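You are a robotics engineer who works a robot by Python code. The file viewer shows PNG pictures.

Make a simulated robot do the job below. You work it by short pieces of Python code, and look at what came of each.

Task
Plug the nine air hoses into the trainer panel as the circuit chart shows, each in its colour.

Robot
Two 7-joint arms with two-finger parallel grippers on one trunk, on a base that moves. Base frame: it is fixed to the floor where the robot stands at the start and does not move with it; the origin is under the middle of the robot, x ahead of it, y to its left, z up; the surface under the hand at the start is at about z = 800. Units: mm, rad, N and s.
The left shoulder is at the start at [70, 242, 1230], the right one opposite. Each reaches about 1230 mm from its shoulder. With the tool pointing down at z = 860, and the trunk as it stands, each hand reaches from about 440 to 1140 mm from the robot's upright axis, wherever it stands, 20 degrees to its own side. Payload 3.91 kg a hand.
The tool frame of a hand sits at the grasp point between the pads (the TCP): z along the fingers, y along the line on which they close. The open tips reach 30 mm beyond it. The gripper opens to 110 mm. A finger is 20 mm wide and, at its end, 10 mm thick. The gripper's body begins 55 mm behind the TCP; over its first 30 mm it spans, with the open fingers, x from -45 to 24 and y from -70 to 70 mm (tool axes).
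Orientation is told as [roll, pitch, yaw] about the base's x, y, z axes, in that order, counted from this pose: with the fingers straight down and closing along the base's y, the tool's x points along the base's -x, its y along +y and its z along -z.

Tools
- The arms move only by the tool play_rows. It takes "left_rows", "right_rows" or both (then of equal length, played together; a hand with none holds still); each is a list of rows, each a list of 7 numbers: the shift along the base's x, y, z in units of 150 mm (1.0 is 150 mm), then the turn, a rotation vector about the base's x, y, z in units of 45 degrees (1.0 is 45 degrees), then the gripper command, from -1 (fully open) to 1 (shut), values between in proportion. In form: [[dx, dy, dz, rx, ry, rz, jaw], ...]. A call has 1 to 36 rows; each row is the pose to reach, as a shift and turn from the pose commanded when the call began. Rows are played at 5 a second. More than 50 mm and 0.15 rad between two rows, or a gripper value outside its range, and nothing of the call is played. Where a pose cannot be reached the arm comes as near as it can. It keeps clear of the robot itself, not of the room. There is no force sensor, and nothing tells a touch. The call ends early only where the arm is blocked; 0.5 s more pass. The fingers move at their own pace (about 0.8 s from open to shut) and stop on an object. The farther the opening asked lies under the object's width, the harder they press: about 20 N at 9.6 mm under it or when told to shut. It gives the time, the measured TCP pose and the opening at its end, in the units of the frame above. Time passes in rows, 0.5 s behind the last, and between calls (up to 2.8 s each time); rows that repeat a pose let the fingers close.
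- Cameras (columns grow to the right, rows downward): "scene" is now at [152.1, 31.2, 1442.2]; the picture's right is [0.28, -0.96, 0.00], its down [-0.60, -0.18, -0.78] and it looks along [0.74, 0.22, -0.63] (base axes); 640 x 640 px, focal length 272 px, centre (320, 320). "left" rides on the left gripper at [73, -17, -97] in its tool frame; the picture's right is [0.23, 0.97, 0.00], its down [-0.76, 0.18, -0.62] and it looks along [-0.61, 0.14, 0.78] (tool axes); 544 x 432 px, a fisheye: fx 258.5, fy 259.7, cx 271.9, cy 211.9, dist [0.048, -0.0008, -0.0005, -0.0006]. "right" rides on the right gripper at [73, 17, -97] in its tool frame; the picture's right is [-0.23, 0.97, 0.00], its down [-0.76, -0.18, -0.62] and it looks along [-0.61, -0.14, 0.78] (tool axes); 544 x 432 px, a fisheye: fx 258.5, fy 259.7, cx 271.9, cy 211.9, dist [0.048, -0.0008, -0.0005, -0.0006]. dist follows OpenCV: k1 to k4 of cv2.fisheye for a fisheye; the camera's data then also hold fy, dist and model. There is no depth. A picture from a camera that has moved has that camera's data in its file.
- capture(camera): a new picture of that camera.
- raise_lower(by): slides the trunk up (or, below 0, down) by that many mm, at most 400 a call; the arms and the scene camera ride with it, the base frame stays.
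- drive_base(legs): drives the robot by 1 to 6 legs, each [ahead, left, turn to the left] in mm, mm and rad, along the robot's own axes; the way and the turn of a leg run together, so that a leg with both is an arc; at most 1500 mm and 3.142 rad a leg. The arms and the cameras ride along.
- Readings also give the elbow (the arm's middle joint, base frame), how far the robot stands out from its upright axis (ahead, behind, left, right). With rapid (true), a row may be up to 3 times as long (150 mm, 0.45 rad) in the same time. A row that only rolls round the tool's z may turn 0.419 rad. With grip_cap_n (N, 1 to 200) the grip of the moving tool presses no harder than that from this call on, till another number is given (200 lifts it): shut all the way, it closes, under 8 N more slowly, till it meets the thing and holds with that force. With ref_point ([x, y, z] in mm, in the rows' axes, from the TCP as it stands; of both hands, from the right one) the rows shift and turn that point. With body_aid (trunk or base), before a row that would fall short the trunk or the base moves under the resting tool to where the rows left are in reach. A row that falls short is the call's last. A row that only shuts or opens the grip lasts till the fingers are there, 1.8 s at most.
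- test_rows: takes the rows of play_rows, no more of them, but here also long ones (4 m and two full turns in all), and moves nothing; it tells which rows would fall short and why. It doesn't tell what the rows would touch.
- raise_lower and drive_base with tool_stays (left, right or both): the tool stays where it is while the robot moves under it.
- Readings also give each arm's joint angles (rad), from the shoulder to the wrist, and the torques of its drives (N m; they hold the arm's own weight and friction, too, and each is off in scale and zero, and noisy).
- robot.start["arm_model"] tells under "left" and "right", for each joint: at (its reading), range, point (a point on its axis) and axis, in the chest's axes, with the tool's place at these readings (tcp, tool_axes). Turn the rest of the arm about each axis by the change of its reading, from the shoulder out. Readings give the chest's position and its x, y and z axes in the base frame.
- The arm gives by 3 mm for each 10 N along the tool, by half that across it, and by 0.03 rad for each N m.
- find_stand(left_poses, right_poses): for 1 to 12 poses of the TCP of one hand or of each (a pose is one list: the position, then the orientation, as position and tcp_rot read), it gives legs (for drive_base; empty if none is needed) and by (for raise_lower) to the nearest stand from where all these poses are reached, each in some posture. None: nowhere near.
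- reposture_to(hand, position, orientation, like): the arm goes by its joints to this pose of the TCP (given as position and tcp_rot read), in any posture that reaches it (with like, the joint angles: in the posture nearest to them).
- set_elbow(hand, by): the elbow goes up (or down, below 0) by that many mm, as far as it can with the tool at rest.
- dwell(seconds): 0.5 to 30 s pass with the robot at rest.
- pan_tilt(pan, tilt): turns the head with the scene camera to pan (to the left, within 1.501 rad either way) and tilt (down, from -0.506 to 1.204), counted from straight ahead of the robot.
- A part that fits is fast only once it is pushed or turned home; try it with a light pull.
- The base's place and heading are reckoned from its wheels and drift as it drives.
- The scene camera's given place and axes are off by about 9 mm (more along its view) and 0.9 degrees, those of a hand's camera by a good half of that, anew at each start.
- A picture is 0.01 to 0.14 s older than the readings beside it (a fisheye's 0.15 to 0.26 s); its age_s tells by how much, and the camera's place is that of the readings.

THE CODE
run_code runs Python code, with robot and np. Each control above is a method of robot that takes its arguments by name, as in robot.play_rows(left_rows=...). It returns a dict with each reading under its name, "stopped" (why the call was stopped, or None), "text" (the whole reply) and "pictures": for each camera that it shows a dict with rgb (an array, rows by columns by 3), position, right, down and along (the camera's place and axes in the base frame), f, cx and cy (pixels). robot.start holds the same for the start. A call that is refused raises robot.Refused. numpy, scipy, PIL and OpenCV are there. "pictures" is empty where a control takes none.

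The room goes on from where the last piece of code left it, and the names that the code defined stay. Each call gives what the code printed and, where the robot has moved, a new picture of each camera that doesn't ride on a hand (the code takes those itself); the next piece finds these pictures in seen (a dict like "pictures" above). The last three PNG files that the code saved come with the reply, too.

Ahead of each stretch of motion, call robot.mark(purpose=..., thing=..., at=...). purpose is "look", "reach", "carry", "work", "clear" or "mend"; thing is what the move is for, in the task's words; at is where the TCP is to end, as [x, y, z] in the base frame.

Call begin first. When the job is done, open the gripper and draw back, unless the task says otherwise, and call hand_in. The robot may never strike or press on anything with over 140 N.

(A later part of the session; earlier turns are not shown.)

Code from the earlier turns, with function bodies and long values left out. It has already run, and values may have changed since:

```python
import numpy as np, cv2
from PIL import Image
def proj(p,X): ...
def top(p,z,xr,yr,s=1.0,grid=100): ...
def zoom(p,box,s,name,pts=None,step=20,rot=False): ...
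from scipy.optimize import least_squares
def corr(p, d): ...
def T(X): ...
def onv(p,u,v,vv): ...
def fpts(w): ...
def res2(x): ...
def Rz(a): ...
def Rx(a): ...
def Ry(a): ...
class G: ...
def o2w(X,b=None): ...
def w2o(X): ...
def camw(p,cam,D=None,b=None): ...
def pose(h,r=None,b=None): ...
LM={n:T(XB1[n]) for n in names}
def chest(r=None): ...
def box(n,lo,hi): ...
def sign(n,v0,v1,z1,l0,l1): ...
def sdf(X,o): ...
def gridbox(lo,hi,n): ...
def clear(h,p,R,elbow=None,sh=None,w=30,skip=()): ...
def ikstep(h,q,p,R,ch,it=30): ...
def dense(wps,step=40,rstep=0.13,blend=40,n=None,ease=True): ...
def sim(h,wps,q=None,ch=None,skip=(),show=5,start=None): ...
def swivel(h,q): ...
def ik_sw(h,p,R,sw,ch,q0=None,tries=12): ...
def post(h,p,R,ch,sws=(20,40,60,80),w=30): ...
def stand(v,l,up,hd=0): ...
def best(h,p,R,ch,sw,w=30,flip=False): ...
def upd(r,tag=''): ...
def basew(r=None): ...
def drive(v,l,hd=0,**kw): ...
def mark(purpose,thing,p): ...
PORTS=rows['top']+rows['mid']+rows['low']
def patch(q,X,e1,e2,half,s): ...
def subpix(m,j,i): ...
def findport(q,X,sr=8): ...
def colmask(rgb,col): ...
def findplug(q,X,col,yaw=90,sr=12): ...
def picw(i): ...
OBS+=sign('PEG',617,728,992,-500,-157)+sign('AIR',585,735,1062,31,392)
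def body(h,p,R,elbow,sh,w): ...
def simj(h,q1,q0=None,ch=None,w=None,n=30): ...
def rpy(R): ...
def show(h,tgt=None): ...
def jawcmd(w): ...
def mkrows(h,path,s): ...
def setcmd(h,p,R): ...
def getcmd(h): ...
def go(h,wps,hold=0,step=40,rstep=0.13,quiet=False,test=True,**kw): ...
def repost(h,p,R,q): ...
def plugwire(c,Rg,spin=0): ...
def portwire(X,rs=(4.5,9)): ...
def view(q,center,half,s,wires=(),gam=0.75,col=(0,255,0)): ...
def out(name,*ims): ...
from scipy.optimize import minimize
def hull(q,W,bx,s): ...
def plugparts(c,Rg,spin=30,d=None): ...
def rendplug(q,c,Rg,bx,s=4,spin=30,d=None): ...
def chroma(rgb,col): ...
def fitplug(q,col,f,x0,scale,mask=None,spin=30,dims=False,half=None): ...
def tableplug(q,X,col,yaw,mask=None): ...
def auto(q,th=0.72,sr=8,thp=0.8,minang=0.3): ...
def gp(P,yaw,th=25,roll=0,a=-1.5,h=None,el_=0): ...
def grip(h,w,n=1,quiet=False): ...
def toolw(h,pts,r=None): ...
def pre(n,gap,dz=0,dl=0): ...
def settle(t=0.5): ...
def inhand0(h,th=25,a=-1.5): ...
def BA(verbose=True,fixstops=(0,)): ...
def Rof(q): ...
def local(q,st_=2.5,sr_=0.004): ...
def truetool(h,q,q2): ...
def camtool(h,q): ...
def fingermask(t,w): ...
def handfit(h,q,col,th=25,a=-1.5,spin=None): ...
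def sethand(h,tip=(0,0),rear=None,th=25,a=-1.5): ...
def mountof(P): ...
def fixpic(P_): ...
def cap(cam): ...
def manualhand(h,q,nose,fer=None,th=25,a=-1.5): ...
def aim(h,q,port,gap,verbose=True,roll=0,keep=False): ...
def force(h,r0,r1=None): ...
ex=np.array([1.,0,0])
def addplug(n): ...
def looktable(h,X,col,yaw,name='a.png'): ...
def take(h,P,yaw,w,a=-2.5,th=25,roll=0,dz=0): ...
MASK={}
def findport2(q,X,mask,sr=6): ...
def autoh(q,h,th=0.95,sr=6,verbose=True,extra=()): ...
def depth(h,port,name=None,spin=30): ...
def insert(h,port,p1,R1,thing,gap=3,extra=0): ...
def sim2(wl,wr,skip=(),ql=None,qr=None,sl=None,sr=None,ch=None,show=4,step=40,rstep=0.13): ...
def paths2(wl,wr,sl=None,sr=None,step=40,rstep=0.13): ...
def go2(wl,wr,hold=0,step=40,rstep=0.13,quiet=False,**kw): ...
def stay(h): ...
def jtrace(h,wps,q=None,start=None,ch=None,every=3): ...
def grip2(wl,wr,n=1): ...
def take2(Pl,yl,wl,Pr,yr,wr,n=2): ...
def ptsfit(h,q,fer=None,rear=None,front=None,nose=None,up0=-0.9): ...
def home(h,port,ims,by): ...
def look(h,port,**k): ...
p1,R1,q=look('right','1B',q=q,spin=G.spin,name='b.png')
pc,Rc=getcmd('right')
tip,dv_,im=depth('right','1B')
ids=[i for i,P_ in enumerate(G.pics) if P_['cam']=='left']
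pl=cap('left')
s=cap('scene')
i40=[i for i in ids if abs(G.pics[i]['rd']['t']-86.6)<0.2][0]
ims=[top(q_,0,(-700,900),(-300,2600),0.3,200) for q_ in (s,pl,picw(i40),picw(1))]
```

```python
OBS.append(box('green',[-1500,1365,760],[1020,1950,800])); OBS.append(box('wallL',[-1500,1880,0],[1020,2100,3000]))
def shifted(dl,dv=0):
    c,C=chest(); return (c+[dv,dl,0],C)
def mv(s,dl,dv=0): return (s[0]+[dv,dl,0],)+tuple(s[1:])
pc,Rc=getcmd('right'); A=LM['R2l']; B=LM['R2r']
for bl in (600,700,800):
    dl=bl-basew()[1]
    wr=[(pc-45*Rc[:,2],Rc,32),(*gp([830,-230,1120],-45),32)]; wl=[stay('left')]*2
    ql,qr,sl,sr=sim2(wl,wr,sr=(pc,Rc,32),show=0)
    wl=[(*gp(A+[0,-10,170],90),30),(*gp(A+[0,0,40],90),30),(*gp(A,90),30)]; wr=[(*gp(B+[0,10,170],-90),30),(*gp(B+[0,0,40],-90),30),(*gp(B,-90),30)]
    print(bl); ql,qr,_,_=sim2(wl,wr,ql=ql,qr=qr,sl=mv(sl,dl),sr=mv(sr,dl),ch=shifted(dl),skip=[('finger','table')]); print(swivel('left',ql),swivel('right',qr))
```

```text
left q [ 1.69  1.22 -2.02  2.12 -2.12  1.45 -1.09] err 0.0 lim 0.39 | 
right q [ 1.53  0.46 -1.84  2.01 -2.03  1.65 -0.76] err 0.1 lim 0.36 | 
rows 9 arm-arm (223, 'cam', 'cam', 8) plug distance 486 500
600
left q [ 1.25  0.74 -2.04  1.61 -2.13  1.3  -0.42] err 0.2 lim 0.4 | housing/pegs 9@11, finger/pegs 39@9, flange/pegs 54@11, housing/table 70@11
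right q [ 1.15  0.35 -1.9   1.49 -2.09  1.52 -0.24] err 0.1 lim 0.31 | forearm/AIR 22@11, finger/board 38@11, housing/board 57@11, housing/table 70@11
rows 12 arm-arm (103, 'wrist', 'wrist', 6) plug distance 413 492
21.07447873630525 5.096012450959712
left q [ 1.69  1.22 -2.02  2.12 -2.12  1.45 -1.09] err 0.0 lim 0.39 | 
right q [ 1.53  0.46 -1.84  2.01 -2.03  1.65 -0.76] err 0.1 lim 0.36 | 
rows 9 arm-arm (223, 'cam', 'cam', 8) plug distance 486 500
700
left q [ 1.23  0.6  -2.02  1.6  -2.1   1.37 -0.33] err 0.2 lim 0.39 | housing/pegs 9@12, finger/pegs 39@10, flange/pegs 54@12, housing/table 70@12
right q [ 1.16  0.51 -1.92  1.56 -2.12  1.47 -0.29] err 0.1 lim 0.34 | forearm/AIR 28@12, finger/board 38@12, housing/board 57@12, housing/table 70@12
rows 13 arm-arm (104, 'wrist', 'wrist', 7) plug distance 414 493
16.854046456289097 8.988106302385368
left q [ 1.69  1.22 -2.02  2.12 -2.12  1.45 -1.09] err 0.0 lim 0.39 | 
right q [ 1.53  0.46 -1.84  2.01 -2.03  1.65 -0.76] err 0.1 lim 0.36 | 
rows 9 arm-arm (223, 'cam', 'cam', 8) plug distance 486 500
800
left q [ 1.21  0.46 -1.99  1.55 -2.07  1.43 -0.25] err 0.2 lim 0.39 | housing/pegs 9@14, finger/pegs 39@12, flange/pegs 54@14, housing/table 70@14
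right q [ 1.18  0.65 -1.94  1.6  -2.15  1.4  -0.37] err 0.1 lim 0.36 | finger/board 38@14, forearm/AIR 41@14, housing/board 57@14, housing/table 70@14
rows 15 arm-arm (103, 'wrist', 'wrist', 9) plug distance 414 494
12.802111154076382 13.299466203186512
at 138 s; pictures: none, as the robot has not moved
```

```python
pc,Rc=getcmd('right')
w=[(pc-45*Rc[:,2],Rc,32),(*gp([835,-300,1120],-60),32)]
mark('clear','yellow air hose',w[-1][0]); grip('right',32,quiet=True); go('right',w)
mark('reach','red air hose',gp(LM['R2r'],-90)[0])
def elbow(h,by):
    r=upd(robot.set_elbow(hand=h,by=by),'elbow'); show(h,getcmd(h)); return r
elbow('right',110)
_drive=drive
def drive(v,l,hd=0):
    def bframe():
        x,y,t=G.last['robot x, y, heading']; return np.array([x,y,0.]),Rz(t)
    o0,R0=bframe(); r=_drive(v,l,hd); o1,R1=bframe()
    for h in list(G.cmdo):
        p,R=G.cmdo[h]; G.cmdo[h]=(o1+R1@R0.T@(p-o0),R1@R0.T@R)
    for h in('left','right'): show(h,getcmd(h))
    return r
r=drive(155,720)
s=cap('scene'); auto(s,sr=14); pl=cap('left'); auto(pl,sr=14); pr=cap('right'); auto(pr,sr=14)
zoom(s,(100,280,640,640),2.8,'a.png',proj(s,np.array(list(LM.values()))));
```

```text
right t=141.7 p=[ 827.8 -289.2 1147.6] w=31.7 q=[ 1.53  0.57 -1.83  2.03 -1.99  1.7  -0.59] sw=8 elbow=[ 697. -701. 1447.] trunk=1473.7 err=[-0.2 -1.5  1.7] [-0.   -0.3  -0.08]
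right t=143.1 p=[ 828.1 -289.4 1147.7] w=31.7 q=[ 1.77  0.49 -2.11  2.03 -1.86  1.47 -0.51] sw=23 elbow=[ 711. -664. 1550.] trunk=1475.8 err=[ 0.2 -1.7  1.8] [ 0.02 -0.23  0.06]
base [1.49077e+02 7.27068e+02 3.50000e-02]
left t=149.7 p=[ 783.2 1195.1 1154.9] w=31.8 q=[ 1.7   1.22 -2.02  2.14 -2.12  1.46 -1.08] sw=13 elbow=[ 409. 1471. 1489.] trunk=1474.8 err=[-1.8 -8.2 -1. ] [-0.12  0.18 -0.35]
right t=149.7 p=[ 822.8  649.1 1146.9] w=31.7 q=[ 1.77  0.49 -2.11  2.03 -1.86  1.47 -0.51] sw=23 elbow=[ 719.  273. 1552.] trunk=1474.8 err=[-4.6 -9.9  1. ] [ 0.08 -0.2  -0.05]
scene 65 B1l:0.89[-1.3  7.9 -0.7] B3l:0.81[-0.8  9.2 -0.6] B3r:0.88[ 3.8 10.7  2.7] R2l:0.96[-1.8  9.1 -1.1] R2r:0.97[1.6 7.8 1. ] Y2l:0.98[1.5 9.3 1. ] Y3l:0.96[-2.5 10.7 -1.9] Y3r:0.98[ 2.2 10.2  1.7]
left 66 
right 67 R2r:0.97[1.1 5.1 0.2] Y2l:0.98[1.1 6.9 0.3] Y3r:0.99[1.4 8.5 0.7]
at 150 s; pictures: scene, a.png
```

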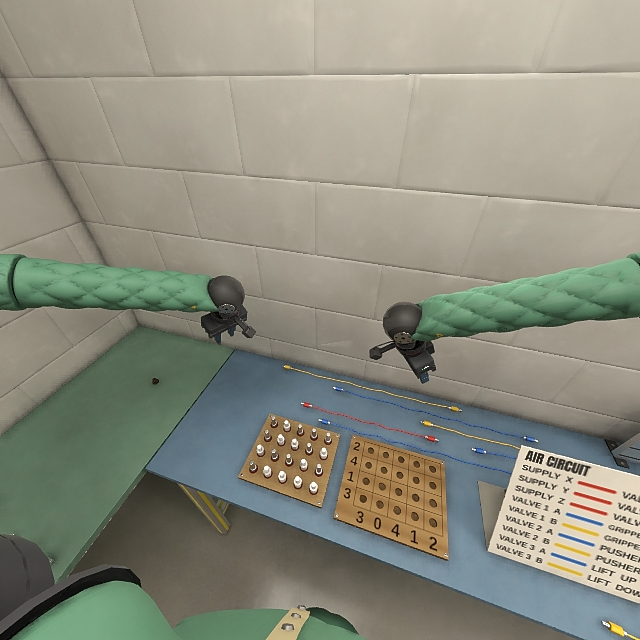

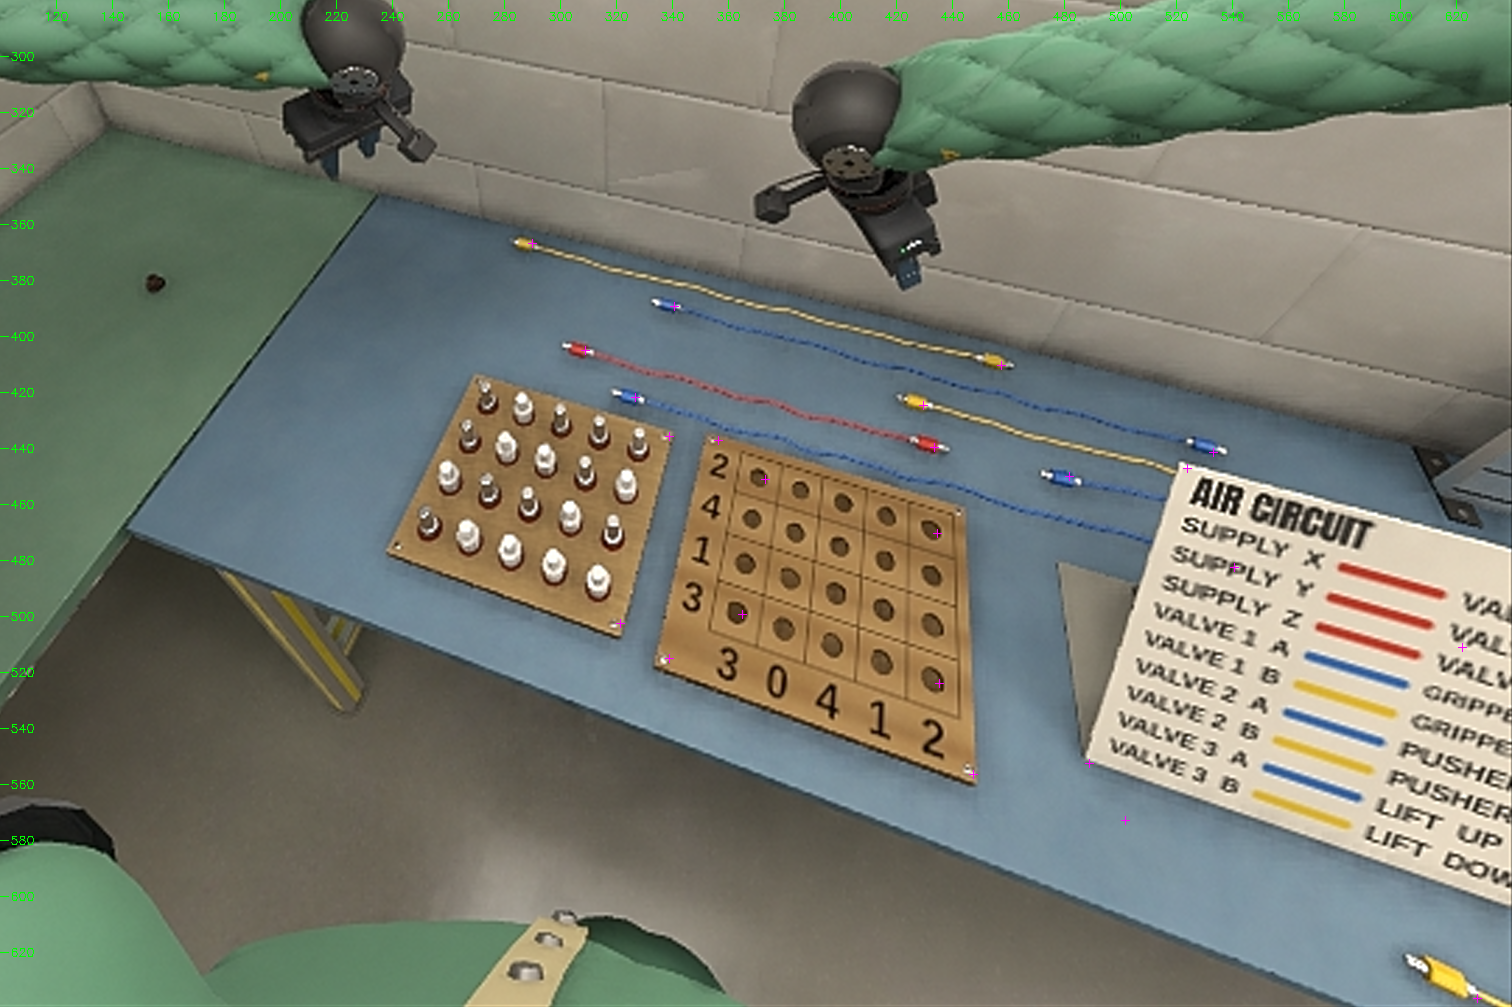

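```python
for i in (65,66,67): G.pics[i]['obs']={}
settle(); print(np.round(basew(),3)); show('left',getcmd('left')); show('right',getcmd('right'))
def relocate(verbose=True,sr=16):
    qs=[cap(c) for c in('scene','left','right')]
    for q in qs: auto(q,sr=sr,th=0.85,thp=0.86)
    def f(x):
        r=[]
        for q in qs:
            P_=G.pics[q['id']]; qq=camw(P_['raw'],P_['cam'],b=G.base+x*[1,1,.002])
            for n,uv in P_['obs'].items(): r+=list((proj(qq,LM[n])-uv)/0.5)
        return np.r_[r,x/[30,30,15]]
    r=least_squares(f,np.zeros(3),loss='soft_l1'); G.base=G.base+r.x*[1,1,.002]; G.bases[G.stop]=G.base.copy()
    print('base',np.round(basew(),3),'n',(len(r.fun)-3)//2,'rms px',round(np.sqrt(np.mean(r.fun[:-3]**2))*.5,2))
    for q in qs: G.pics[q['id']]['obs']={}
    return [picw(q['id']) for q in qs]
s,pl,pr=relocate()
zoom(s,(100,280,640,640),2.8,'a.png',proj(s,np.array(list(LM.values()))));
```

```text
[1.49156e+02 7.26950e+02 3.50000e-02]
left t=150.2 p=[ 783.1 1196.  1154.6] w=31.8 q=[ 1.7   1.22 -2.02  2.14 -2.12  1.46 -1.09] sw=13 elbow=[ 410. 1468. 1488.] trunk=1474.8 err=[-1.9 -7.3 -1.3] [-0.12  0.18 -0.35]
right t=150.2 p=[ 825.8  650.5 1147. ] w=31.7 q=[ 1.77  0.49 -2.1   2.03 -1.86  1.47 -0.51] sw=23 elbow=[ 719.  273. 1552.] trunk=1474.8 err=[-1.7 -8.5  1.1] [-0.05 -0.21 -0.08]
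scene 68 B1l:0.89[-1.2  7.2 -0.7] B3r:0.90[ 3.8 10.2  2.7] R2l:0.97[-1.8  8.4 -1.1] R2r:0.97[1.7 7.8 1. ] Y2l:0.97[1.7 9.4 1.1] Y3l:0.96[-2.3 11.6 -1.8] Y3r:0.98[2.3 9.9 1.8]
left 69 
right 70 R2r:0.97[2.5 5.8 0.4] Y2l:0.98[2.4 7.7 0.7] Y3r:0.99[2.4 9.5 1.3]
base [1.48953e+02 7.27648e+02 2.40000e-02] n 10 rms px 0.26
at 150 s; pictures: scene, a.png
```

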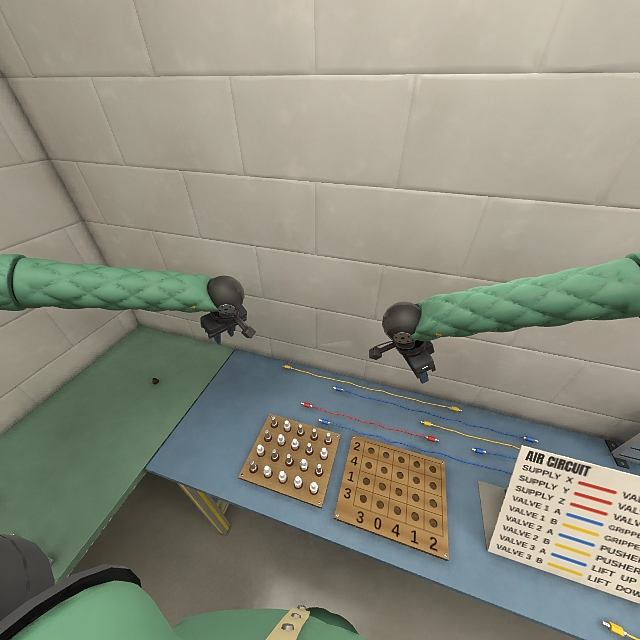

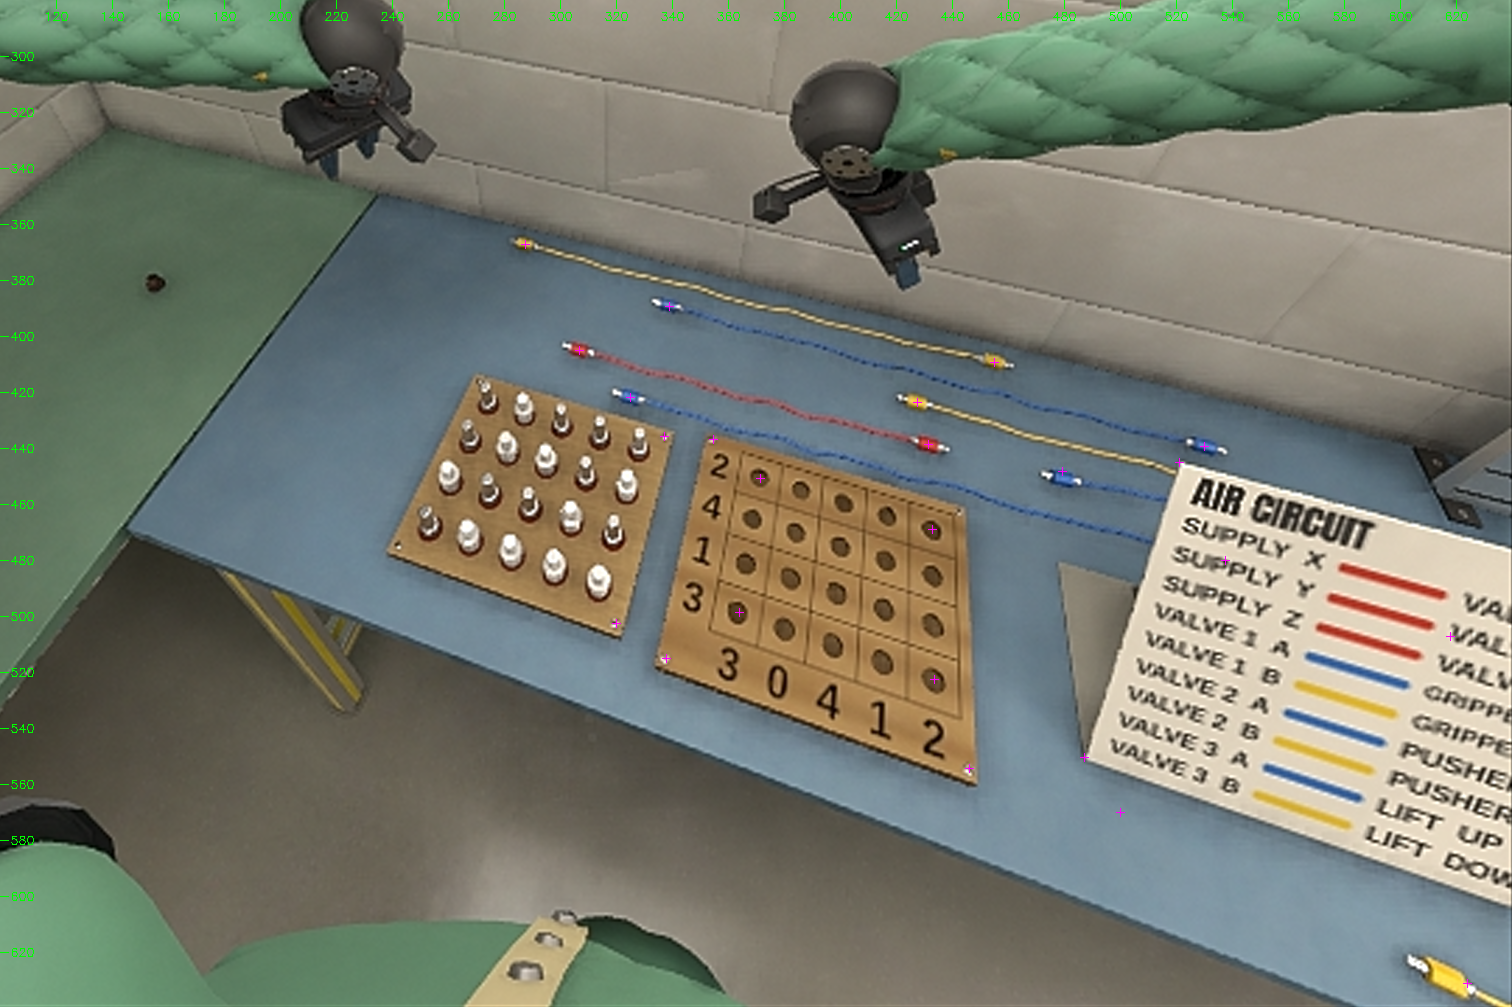

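```python
G.cmdo={}
def resync():
    for h in('left','right'):
        if np.linalg.norm(pose(h)[0]-getcmd(h)[0])>3.2: print('resync',h); G.cmdo.pop(h)
A=LM['R2l']; B=LM['R2r']
wl=[(*gp(A+[5,20,170],90),32),(*gp(A+[4,0,40],90),32)]; wr=[(*gp(B+[0,10,170],-90),32),(*gp(B+[0,0,40],-90),32)]
sim2(wl,wr)
go2(wl,wr,hold=2); resync()
PL_,yl=looktable('left',A,'R',90,'a.png'); PR_,yr=looktable('right',B,'R',-90,'b.png')
```

```text
left q [ 1.27  0.57 -2.    1.62 -2.07  1.42 -0.33] err 0.1 lim 0.4 | housing/pegs 36@11, finger/pegs 42@11, finger/table 43@11, flange/pegs 88@11
right q [ 1.41  0.49 -2.21  1.63 -1.93  1.3  -0.21] err 0.2 lim 0.36 | finger/table 43@11, finger/board 50@11, housing/board 97@11, forearm/AIR 100@11
rows 12 arm-arm (123, 'wrist', 'wrist', 11) plug distance 433 562
left t=153.6 p=[849.8 947.3 872.7] w=31.8 q=[ 1.28  0.58 -2.    1.65 -2.08  1.43 -0.31] sw=15 elbow=[ 650. 1243. 1324.] trunk=1474.0 err=[ 1.4 -0.4 -0.4] [ 0.1  -0.21 -0.09]
right t=153.6 p=[845.5 537.7 873.5] w=31.7 q=[ 1.42  0.5  -2.21  1.66 -1.94  1.31 -0.19] sw=26 elbow=[ 705.  257. 1378.] trunk=1474.0 err=[-0.4 -0.7  0.4] [ 0.02 -0.05  0.07]
plug [844.1 965.7 807. ] yaw 90.0 cost 0.53 moved [-0.4  3.8 -0.1]
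plug [845.4 525.9 807. ] yaw -89.8 cost 0.5 moved [-0.5  1.7 -0.2]
at 154 s; pictures: scene, a.png, b.png
```

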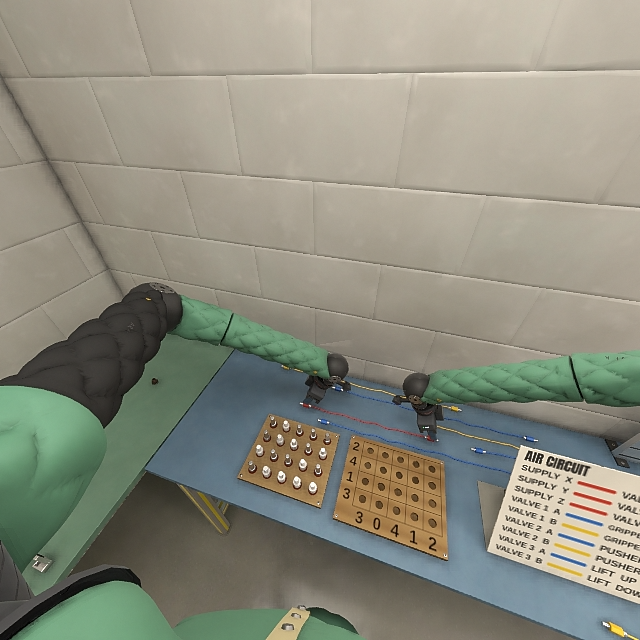

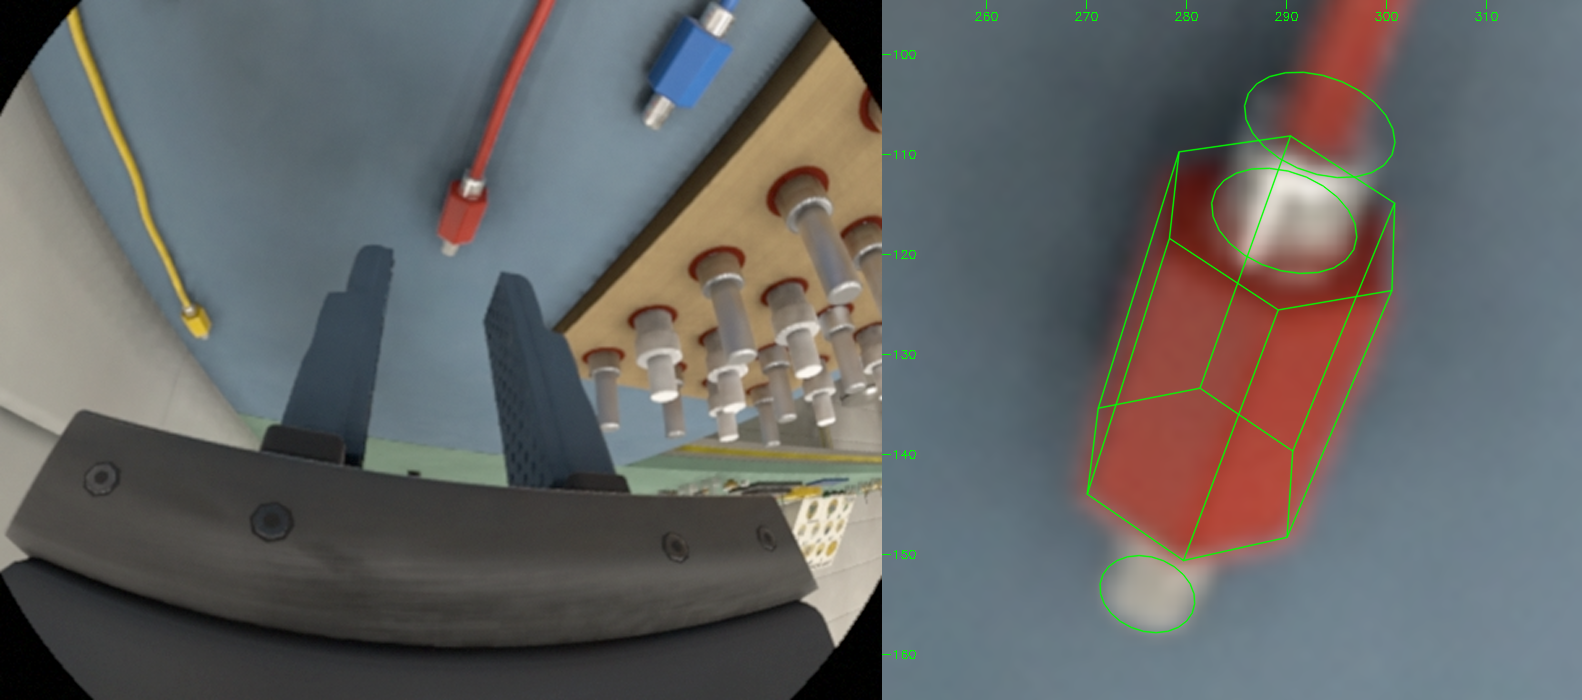

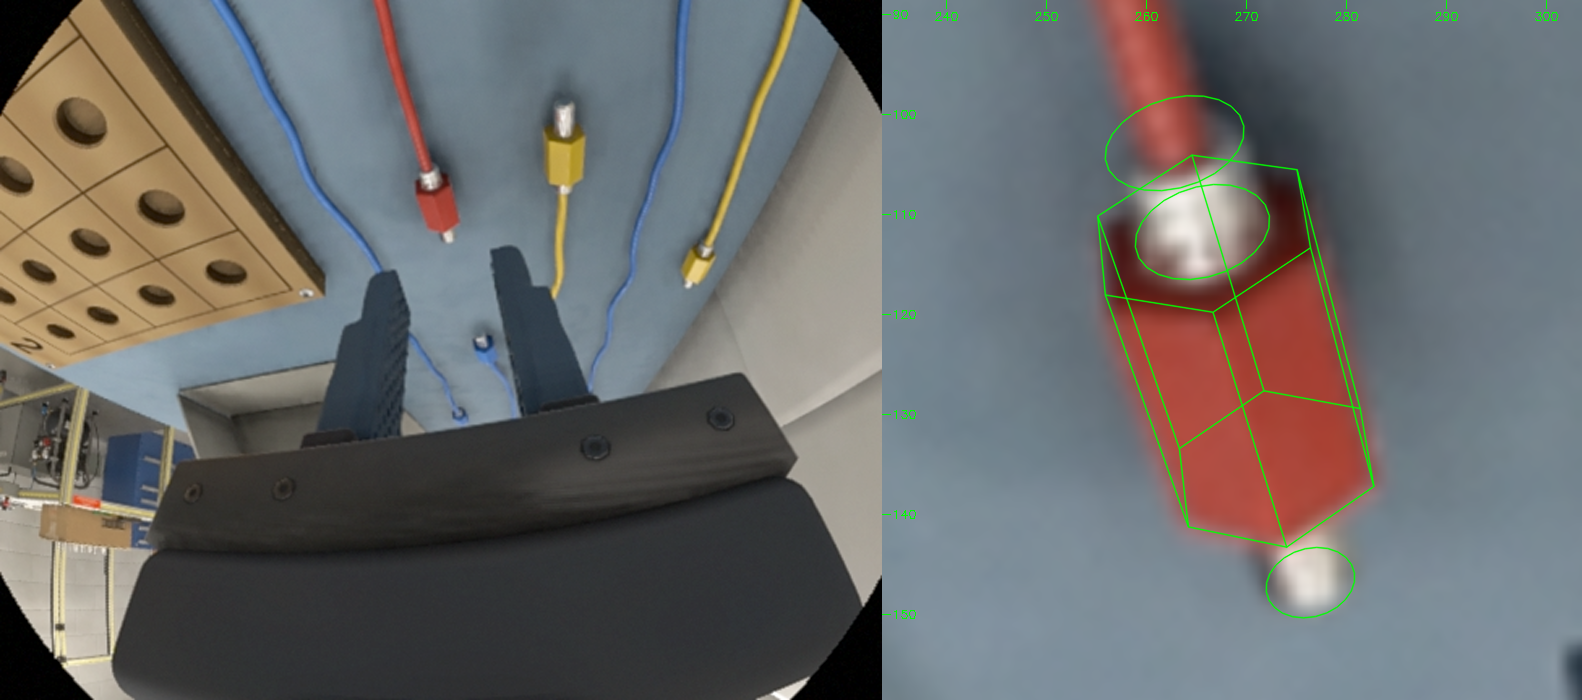

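```python
G.still-={'R2l','R2r'}
def take2(Pl,yl,wl,Pr,yr,wr,n=2,a_=-3):
    a=gp(Pl,yl,a=a_); b=gp(Pr,yr,a=a_)
    go2([(a[0]+[0,0,10],a[1],wl),(*a,wl,0.4)],[(b[0]+[0,0,10],b[1],wr),(*b,wr,0.4)]); r=grip2(0,0,n)
    assert all(13.5<r[h+'_gripper_width']<16.5 for h in('left','right'))
take2([846,965.3,807],90,30,[845.4,525.3,807],-90,30)
wl=[(*gp([848,950,900],90),0),(*gp([850,920,1160],55),0)]; wr=[(*gp([845,535,900],-90),0),(*gp([850,570,1160],-55),0)]
sim2(wl,wr)
mark('carry','red air hose',gp(pre('Y',-13),0)[0])
go2(wl,wr)
def drive(v,l,hd=0):
    r=_drive(v,l,hd); G.cmdo={}; settle(); return r
drive(155,-196)
s,pl,pr=relocate(sr=22)
zoom(s,(160,230,600,540),3.4,'a.png',proj(s,np.array([LM[n] for n in PORTS])));
```

```text
left t=154.7 p=[846.3 949.3 832.6] w=30.7 q=[ 1.23  0.56 -2.01  1.58 -2.1   1.39 -0.32] sw=16 elbow=[ 650. 1233. 1301.] trunk=1474.6 err=[ 0.3 -0.3 -0.3] [-0.02  0.05 -0.03]
right t=154.7 p=[844.  541.1 834.2] w=29.6 q=[ 1.36  0.47 -2.22  1.6  -1.96  1.28 -0.2 ] sw=26 elbow=[ 708.  273. 1348.] trunk=1474.6 err=[-1.4  0.2  1.3] [ 0.13  0.16 -0.03]
widths 14.7 14.6
left q [ 1.67  0.71 -1.92  2.06 -1.97  1.57 -0.81] err 0.2 lim 0.43 | housing/pegs 13@0, finger/table 15@0, finger/pegs 49@0, flange/pegs 64@0
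right q [ 1.84  0.6  -2.13  2.05 -1.86  1.45 -0.68] err 0.2 lim 0.36 | finger/table 15@0, finger/board 48@0, housing/board 69@0, housing/table 82@0
rows 11 arm-arm (65, 'cam', 'cam', 10) plug distance 346 429
left t=159.0 p=[ 839.5  908.4 1186.9] w=14.7 q=[ 1.67  0.71 -1.92  2.08 -1.97  1.6  -0.79] sw=13 elbow=[ 636. 1302. 1508.] trunk=1474.5 err=[-2.4  0.   1. ] [ 0.27 -0.19  0.17]
right t=159.0 p=[ 838.5  582.5 1185.5] w=14.6 q=[ 1.85  0.61 -2.13  2.08 -1.86  1.45 -0.66] sw=24 elbow=[ 679.  207. 1582.] trunk=1474.5 err=[-3.3  0.8 -0.4] [ 0.26 -0.14 -0.12]
base [ 1.54690e+02 -2.05568e+02  2.80000e-02]
scene 73 2B:0.92[12.4  0.4] 2P:0.94[12.1 -0.2] 3A:0.95[13.1  2.7] 3B:0.94[14.3  4.5] GC:0.97[12.1  0.1] GO:0.97[12.1 -1. ] LD:0.96[12.5 -4.2] LU:0.96[11.9 -3.6] PI:0.95[13.2  2.1] PO:0.95[14.1  3.2] Y:0.89[12.1 -0.9] B3l:0.93[-12.1  23.7  -8.6] Y2r:0.97[-2.3 11.1 -1.5] Y3r:0.95[-7.4 17.2 -5.6]
left 74 B1r:0.93[-6.6 14.   0. ]
right 75 2B:0.91[11.3  0.1] 2P:0.94[10.8 -1. ] GC:0.96[11.   0.3] GO:0.99[10.6 -0.9]
base [ 1.56787e+02 -2.06164e+02  1.40000e-02] n 19 rms px 0.38
at 165 s; pictures: scene, a.png
```

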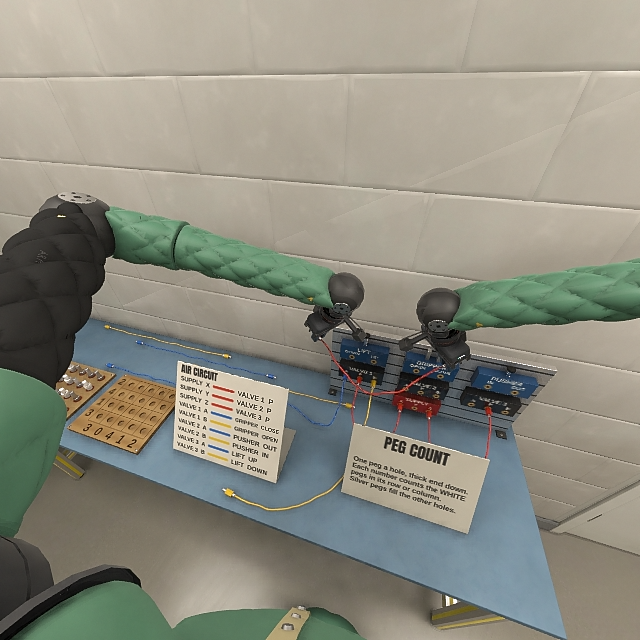

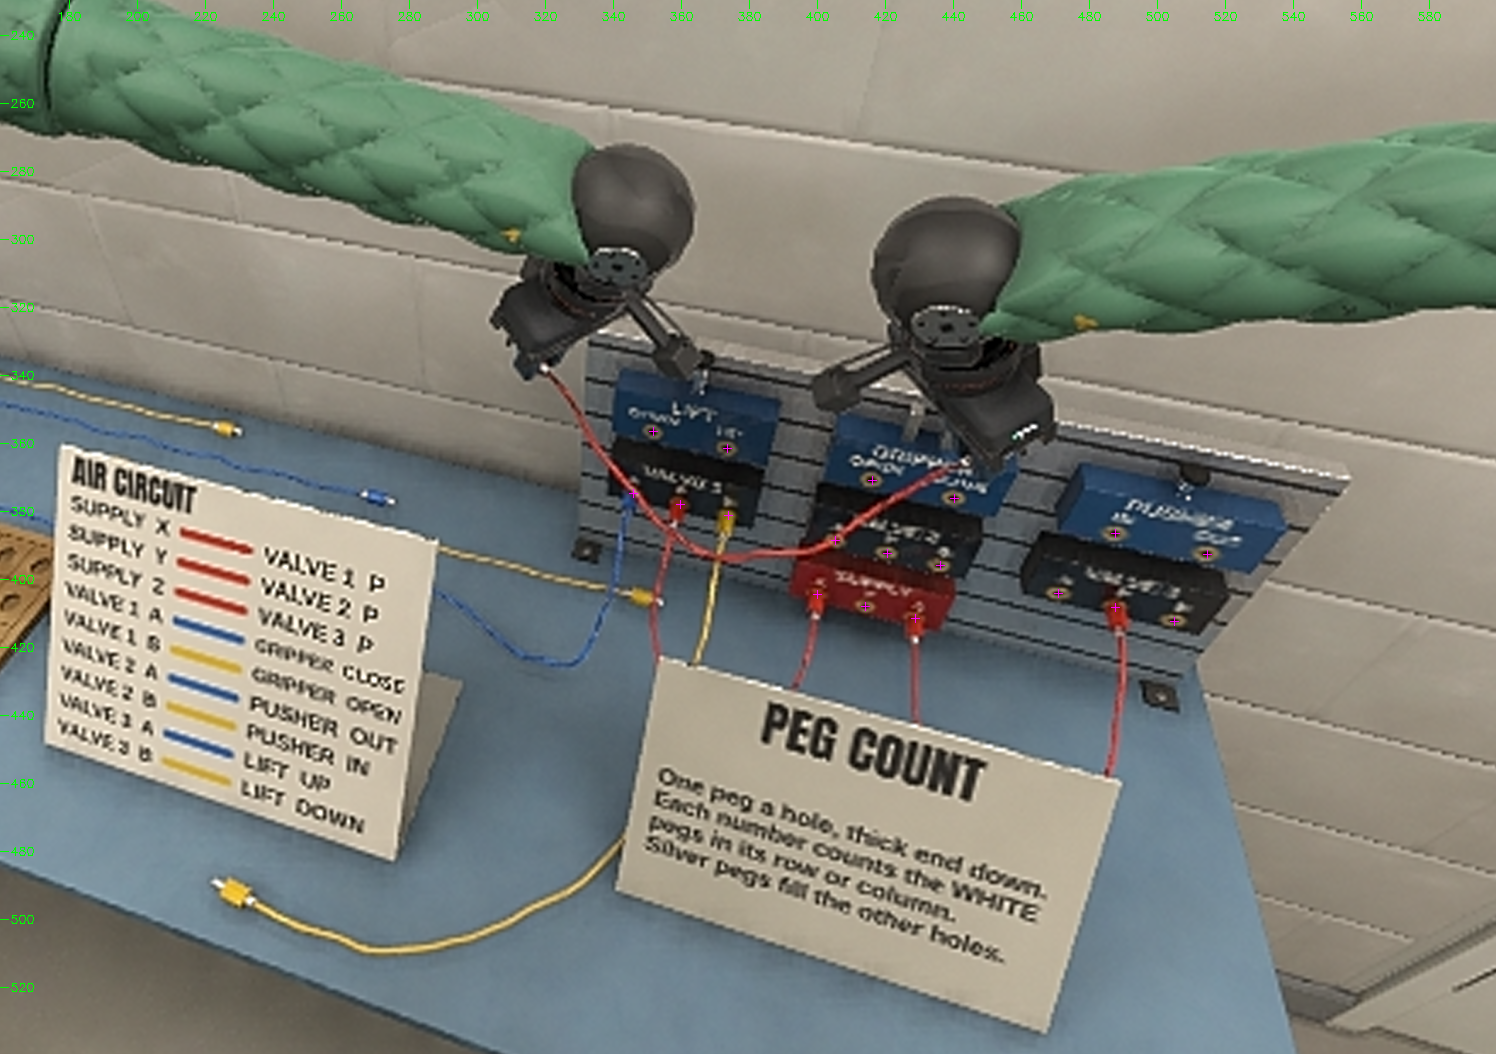

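```python
wl=[(*gp([855,-90,1120],15),0),(*gp([860,-140,1040],0),0),(*gp([860,-150,1020],0),0),(*gp([860,-150,1020],0),0)]
wr=[(*gp([865,-348,1060],-10),0),(*gp(pre('Y',11,80),0,el_=-9),0),(*gp(pre('Y',11,15),0,el_=-9),0),(*gp(pre('Y',11,1,1),0),0,0.5)]
sim2(wl,wr,step=32)
go2(wl,wr,hold=3,step=32); resync()
sethand('right',(-0.4,-0.8),a=-2.5)
p1,R1,q=look('right','Y')
zoom(q,(0,0,544,432),2,'b.png');
```

```text
left q [ 1.53  0.55 -2.05  2.01 -2.31  1.15 -1.43] err 0.3 lim 0.4 | finger/top 55@11, finger/gadget 60@8, finger/valve 63@13, housing/gadget 64@11
right q [ 1.46  0.54 -2.31  1.79 -2.5   0.86 -1.31] err 0.1 lim 0.24 | housing/valve 15@12, housing/top 19@11, cam/PEG 19@12, finger/plugX 21@16
rows 17 arm-arm (66, 'cam', 'cam', 0) plug distance 235 343
left t=169.8 p=[ 846.8 -150.  1046.8] w=14.9 q=[ 1.53  0.55 -2.04  2.02 -2.32  1.17 -1.42] sw=16 elbow=[ 697.  296. 1441.] trunk=1473.5 err=[ 0.9 -0.   0.9] [-0.    0.13  0.12]
right t=169.8 p=[ 874.5 -345.   877.5] w=14.6 q=[ 1.39  0.6  -2.2   1.81 -2.52  0.92 -1.39] sw=23 elbow=[ 683. -723. 1369.] trunk=1473.5 err=[-0.7 -1.9 -1.8] [ 0.16 -0.21 -0.26]
right 76 Y:0.98/0.3[0.6 0.7]
1 ports rms 0.00; seen-cmd [-1.1 -1.7 -1.7] [ 0.1 -0.2 -0.2]; tip-port [-11.   -1.2  -1.4]; axis deg [-0.2  0.2]
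at 170 s; pictures: scene, a.png, b.png
```

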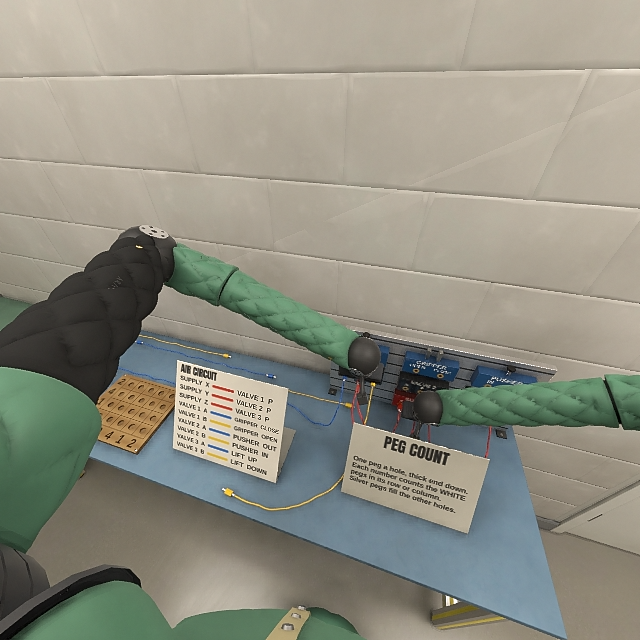

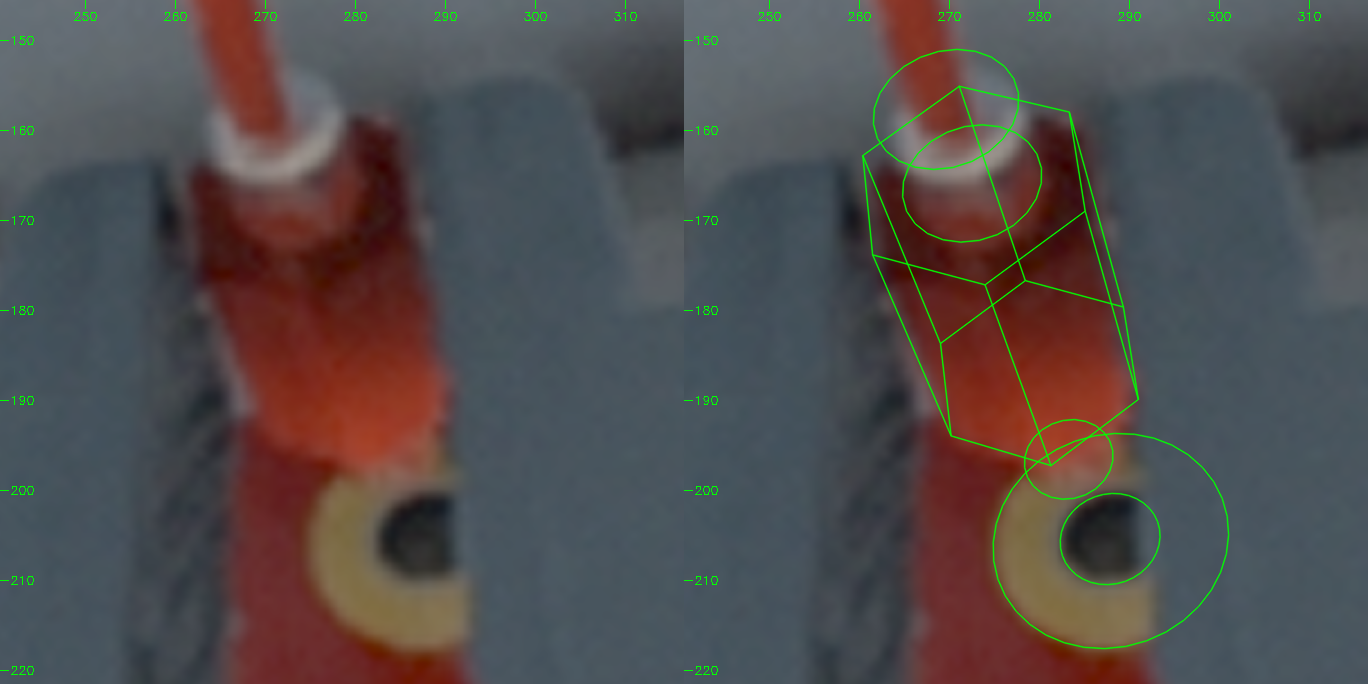

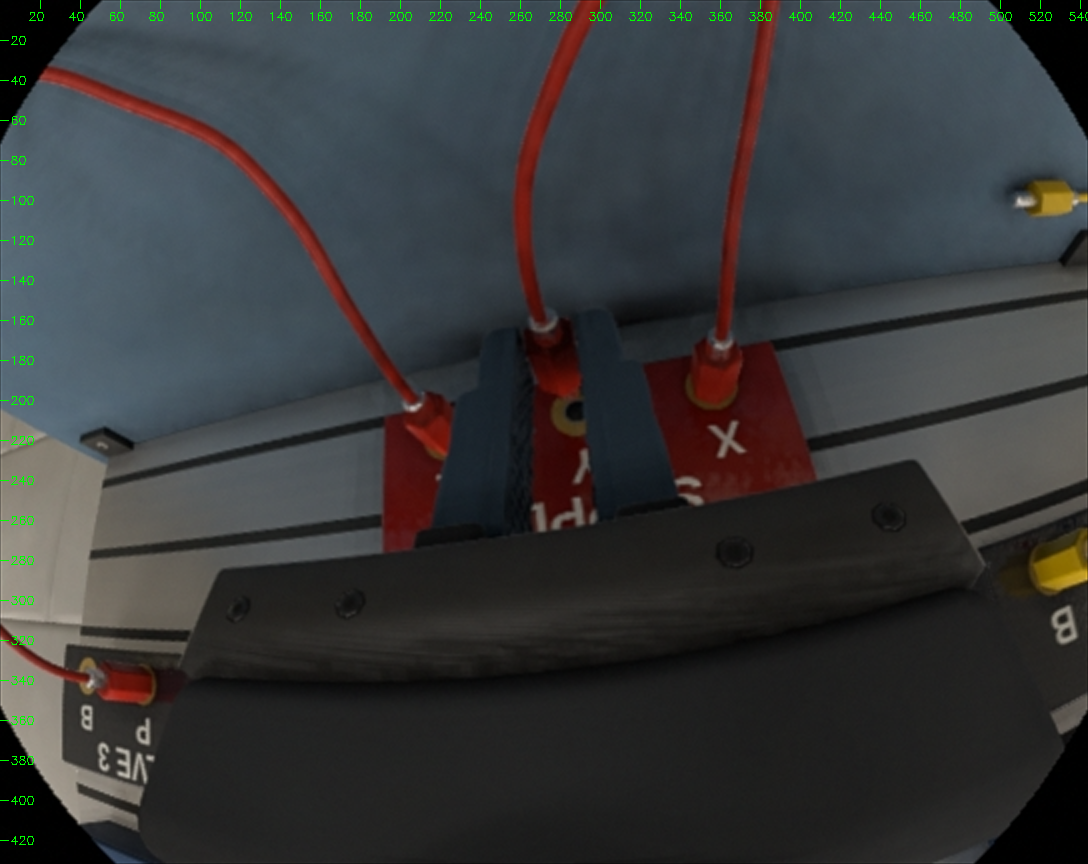

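```python
from scipy.special import erf
def plugmask(q,names):
    m=np.ones(q['rgb'].shape[:2],np.uint8)
    for n in names:
        t=np.linspace(0,2*np.pi,16,endpoint=False)
        W=np.vstack([LM[n]+np.stack([np.full(16,x),r*np.cos(t),r*np.sin(t)],1) for x,r in((0,7.0),(-23,7.8),(-32,5))])
        uv=proj(q,W)
        if np.abs(uv).max()<3000: cv2.fillConvexPoly(m,cv2.convexHull(np.round(uv*16).astype(np.int32)),0,cv2.LINE_8,4)
    return m
def findrim(q,X,mask,sr=2.5):
    s=4; uv=proj(q,X); H,W=q['rgb'].shape[:2]
    if not(8<uv[0]<W-8 and 8<uv[1]<H-8): return None
    e1=np.array([0,-1.,0]);e2=np.array([0,0,-1.])
    im,g=patch(q,X,e1,e2,16,s); mk,_=patch(dict(q,rgb=mask.astype(np.float32)),X,e1,e2,16,s); mk=(mk>0.9)
    f=im.astype(np.float32); m=f[...,1]-0.3*f[...,2]
    A,B_=np.meshgrid(g,g); s1=0.8/np.linalg.norm(proj(q,X+e1)-uv); s2=0.8/np.linalg.norm(proj(q,X+e2)-uv); r0=np.hypot(A,B_)
    k=mk&(r0<12.5)&(r0>7); vis=(mk&(abs(r0-8.5)<.5)).sum()/(abs(r0-8.5)<.5).sum()
    if vis<0.38: return None
    def sc(d):
        a,b=A[k]-d[0],B_[k]-d[1]; r=np.hypot(a,b)+1e-6; sg=np.sqrt((s1*a/r)**2+(s2*b/r)**2)*1.414
        o=0.5*(1+erf((9.2-r)/sg)); c=np.corrcoef(o,m[k])[0,1]; return 1-c
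    r=minimize(sc,[0,0],method='Nelder-Mead',options=dict(initial_simplex=[[0,0],[.8,0],[0,.8]],xatol=.02,fatol=1e-4))
    if np.abs(r.x).max()>sr: return None
    Y=X+e1*r.x[0]+e2*r.x[1]; return proj(q,Y),1-r.fun,Y,vis
def rims(q2,h,names):
    mk=plugmask(q2,names)&MASK[h]; o={}
    for n in names:
        d=LM[n]-q2['position']
        if d[0]/np.linalg.norm(d)<0.4: continue
        f=findrim(q2,LM[n],mk)
        if f and f[1]>0.8: o[n]=f
    return o
for i,h,nm in((47,'right',['1A','3P','Z','1P']),(42,'left',['1A','3P','Z']),(53,'right',['1A','3P','Z','1P','X']),(76,'right',['1A','3P','Z','1P','X','1B'])):
    o=rims(local(picw(i)),h,nm); print(i,{n:(round(f[1],2),round(f[3],2),np.round(f[2]-LM[n],1)[1:].tolist()) for n,f in o.items()})
```

```text
47 {'Z': (np.float64(0.94), np.float64(0.61), [-0.2, 0.4])}
42 {'Z': (np.float64(0.93), np.float64(0.39), [-0.8, 0.4])}
53 {'1A': (np.float64(0.89), np.float64(0.61), [0.0, 0.3]), '1P': (np.float64(0.93), np.float64(0.6), [0.1, 0.2]), 'X': (np.float64(0.92), np.float64(0.56), [-0.2, 0.8])}
76 {'X': (np.float64(0.96), np.float64(0.62), [-0.1, -0.1]), '1B': (np.float64(0.85), np.float64(0.61), [-0.7, -0.3])}
at 170 s; pictures: none, as the robot has not moved
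```

```python
def plugged(): return [o[0][4:] for o in OBS if o[0].startswith('plug')]
def local(q,st_=2.5,sr_=0.004):
    P_=G.pics[q['id']]; ob=[(n,uv,0.25) for n,uv in P_['obs'].items() if n in PORTS]+[(n,uv,0.7) for n,uv in P_.get('rims',{}).items()]
    if not ob: return dict(q,n=0,rms=0)
    X=np.array([LM[o[0]] for o in ob]); uv=np.array([o[1] for o in ob]); sg=np.array([o[2] for o in ob])[:,None]
    f=lambda d:np.r_[((proj(corr(q,d),X)-uv)/sg).ravel(),d[:3]/st_,d[3:]/sr_]
    r=least_squares(f,np.zeros(6),x_scale=[1,1,1,.002,.002,.002],loss='soft_l1',f_scale=2); q2=corr(q,r.x)
    q2['n']=len(ob); q2['rms']=np.sqrt(np.mean(r.fun[:-6]**2))*.25
    return q2
_autoh=autoh
def autoh(q,h,**k):
    _autoh(q,h,**k); P_=G.pics[q['id']]; P_['rims']={}
    if len(P_['obs'])<4:
        P_['rims']={n:tuple(f[0]) for n,f in rims(local(q),h,plugged()).items()}
def depth(h,port,name=None,spin=30):
    q=cap(h); autoh(q,h,verbose=False,sr=4)
    p1,R1,q2=aim(h,q,port,0,keep=True); pt,Rt=truetool(h,q,q2)
    cc,RR=G.hand[h]; c=proj(q2,pt+Rt@(cc+2*RR[:,0]))
    G.pics[q['id']]['obs']={}
    return G.tip.copy(),(pt-getcmd(h)[0]),view(q2,c,29,9,gam=0.55)
def plugin(h,port,q,thing,**k):
    p1,R1,q=look(h,port,q=q,spin=G.spin,name='b.png',gap=3,**k)
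    mark('work',thing,p1+17*ex)
    for it in range(3):
        if np.abs(G.tip[1:]).max()<(0.8 if it==0 else 1.0): break
        go(h,[(p1,R1,0)],step=5,hold=3,quiet=True)
        p1,R1,q=look(h,port,spin=G.spin,name='b.png',gap=3,keep=True,**k)
    else: print('aim does not settle'); return False
    return insert(h,port,p1,R1,thing)
ptsfit('right',q,(271,166.0),None,(282.2,198.2))
plugin('right','Y',q,'red air hose')
```

```text
fwd,side,up,yaw,pitch,spin [ 3.6 -0.4 -0.6  0.  -0.1 -2.5] cost 0.3
right 76 Y:0.98/0.3[0.6 0.7]
3 ports rms 0.02; seen-cmd [-1.6 -1.7 -1.4] [ 0.1 -0.2 -0.2]; tip-port [-10.4  -1.1  -1. ]; axis deg [-0.2  0.1]
right 77 Y:0.99/0.3[2.1 0.9]
3 ports rms 0.05; seen-cmd [-1.4 -2.  -2.2] [ 0.1 -0.3 -0.1]; tip-port [-2.7 -0.2 -0.8]; axis deg [-0.2  0.1]
2 ports rms 0.05; seen-cmd [-3.  -1.6 -2.6] [ 0.3  0.6 -0.1]; tip-port [ 7.   0.4 -1.1]; axis deg [-0.2 -0.8]
  force [8.4 0.2 0.6]
3 ports rms 0.12; seen-cmd [-7.6 -1.8 -1.6] [ 0.1  1.1 -0. ]; tip-port [13.7  0.3 -0.4]; axis deg [-0.1 -1.3]
  force [15.3  1.  -0.2]
3 ports rms 0.09; seen-cmd [ 0.5 -1.8 -2. ] [ 0.1  0.1 -0.1]; tip-port [14.   0.2 -0.1]; axis deg [-0.2 -0.3]
  pull [-2.7 -0.3  2.7] moved 0.32 w 14.6
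at 176 s; pictures: scene, b.png, a.png
```

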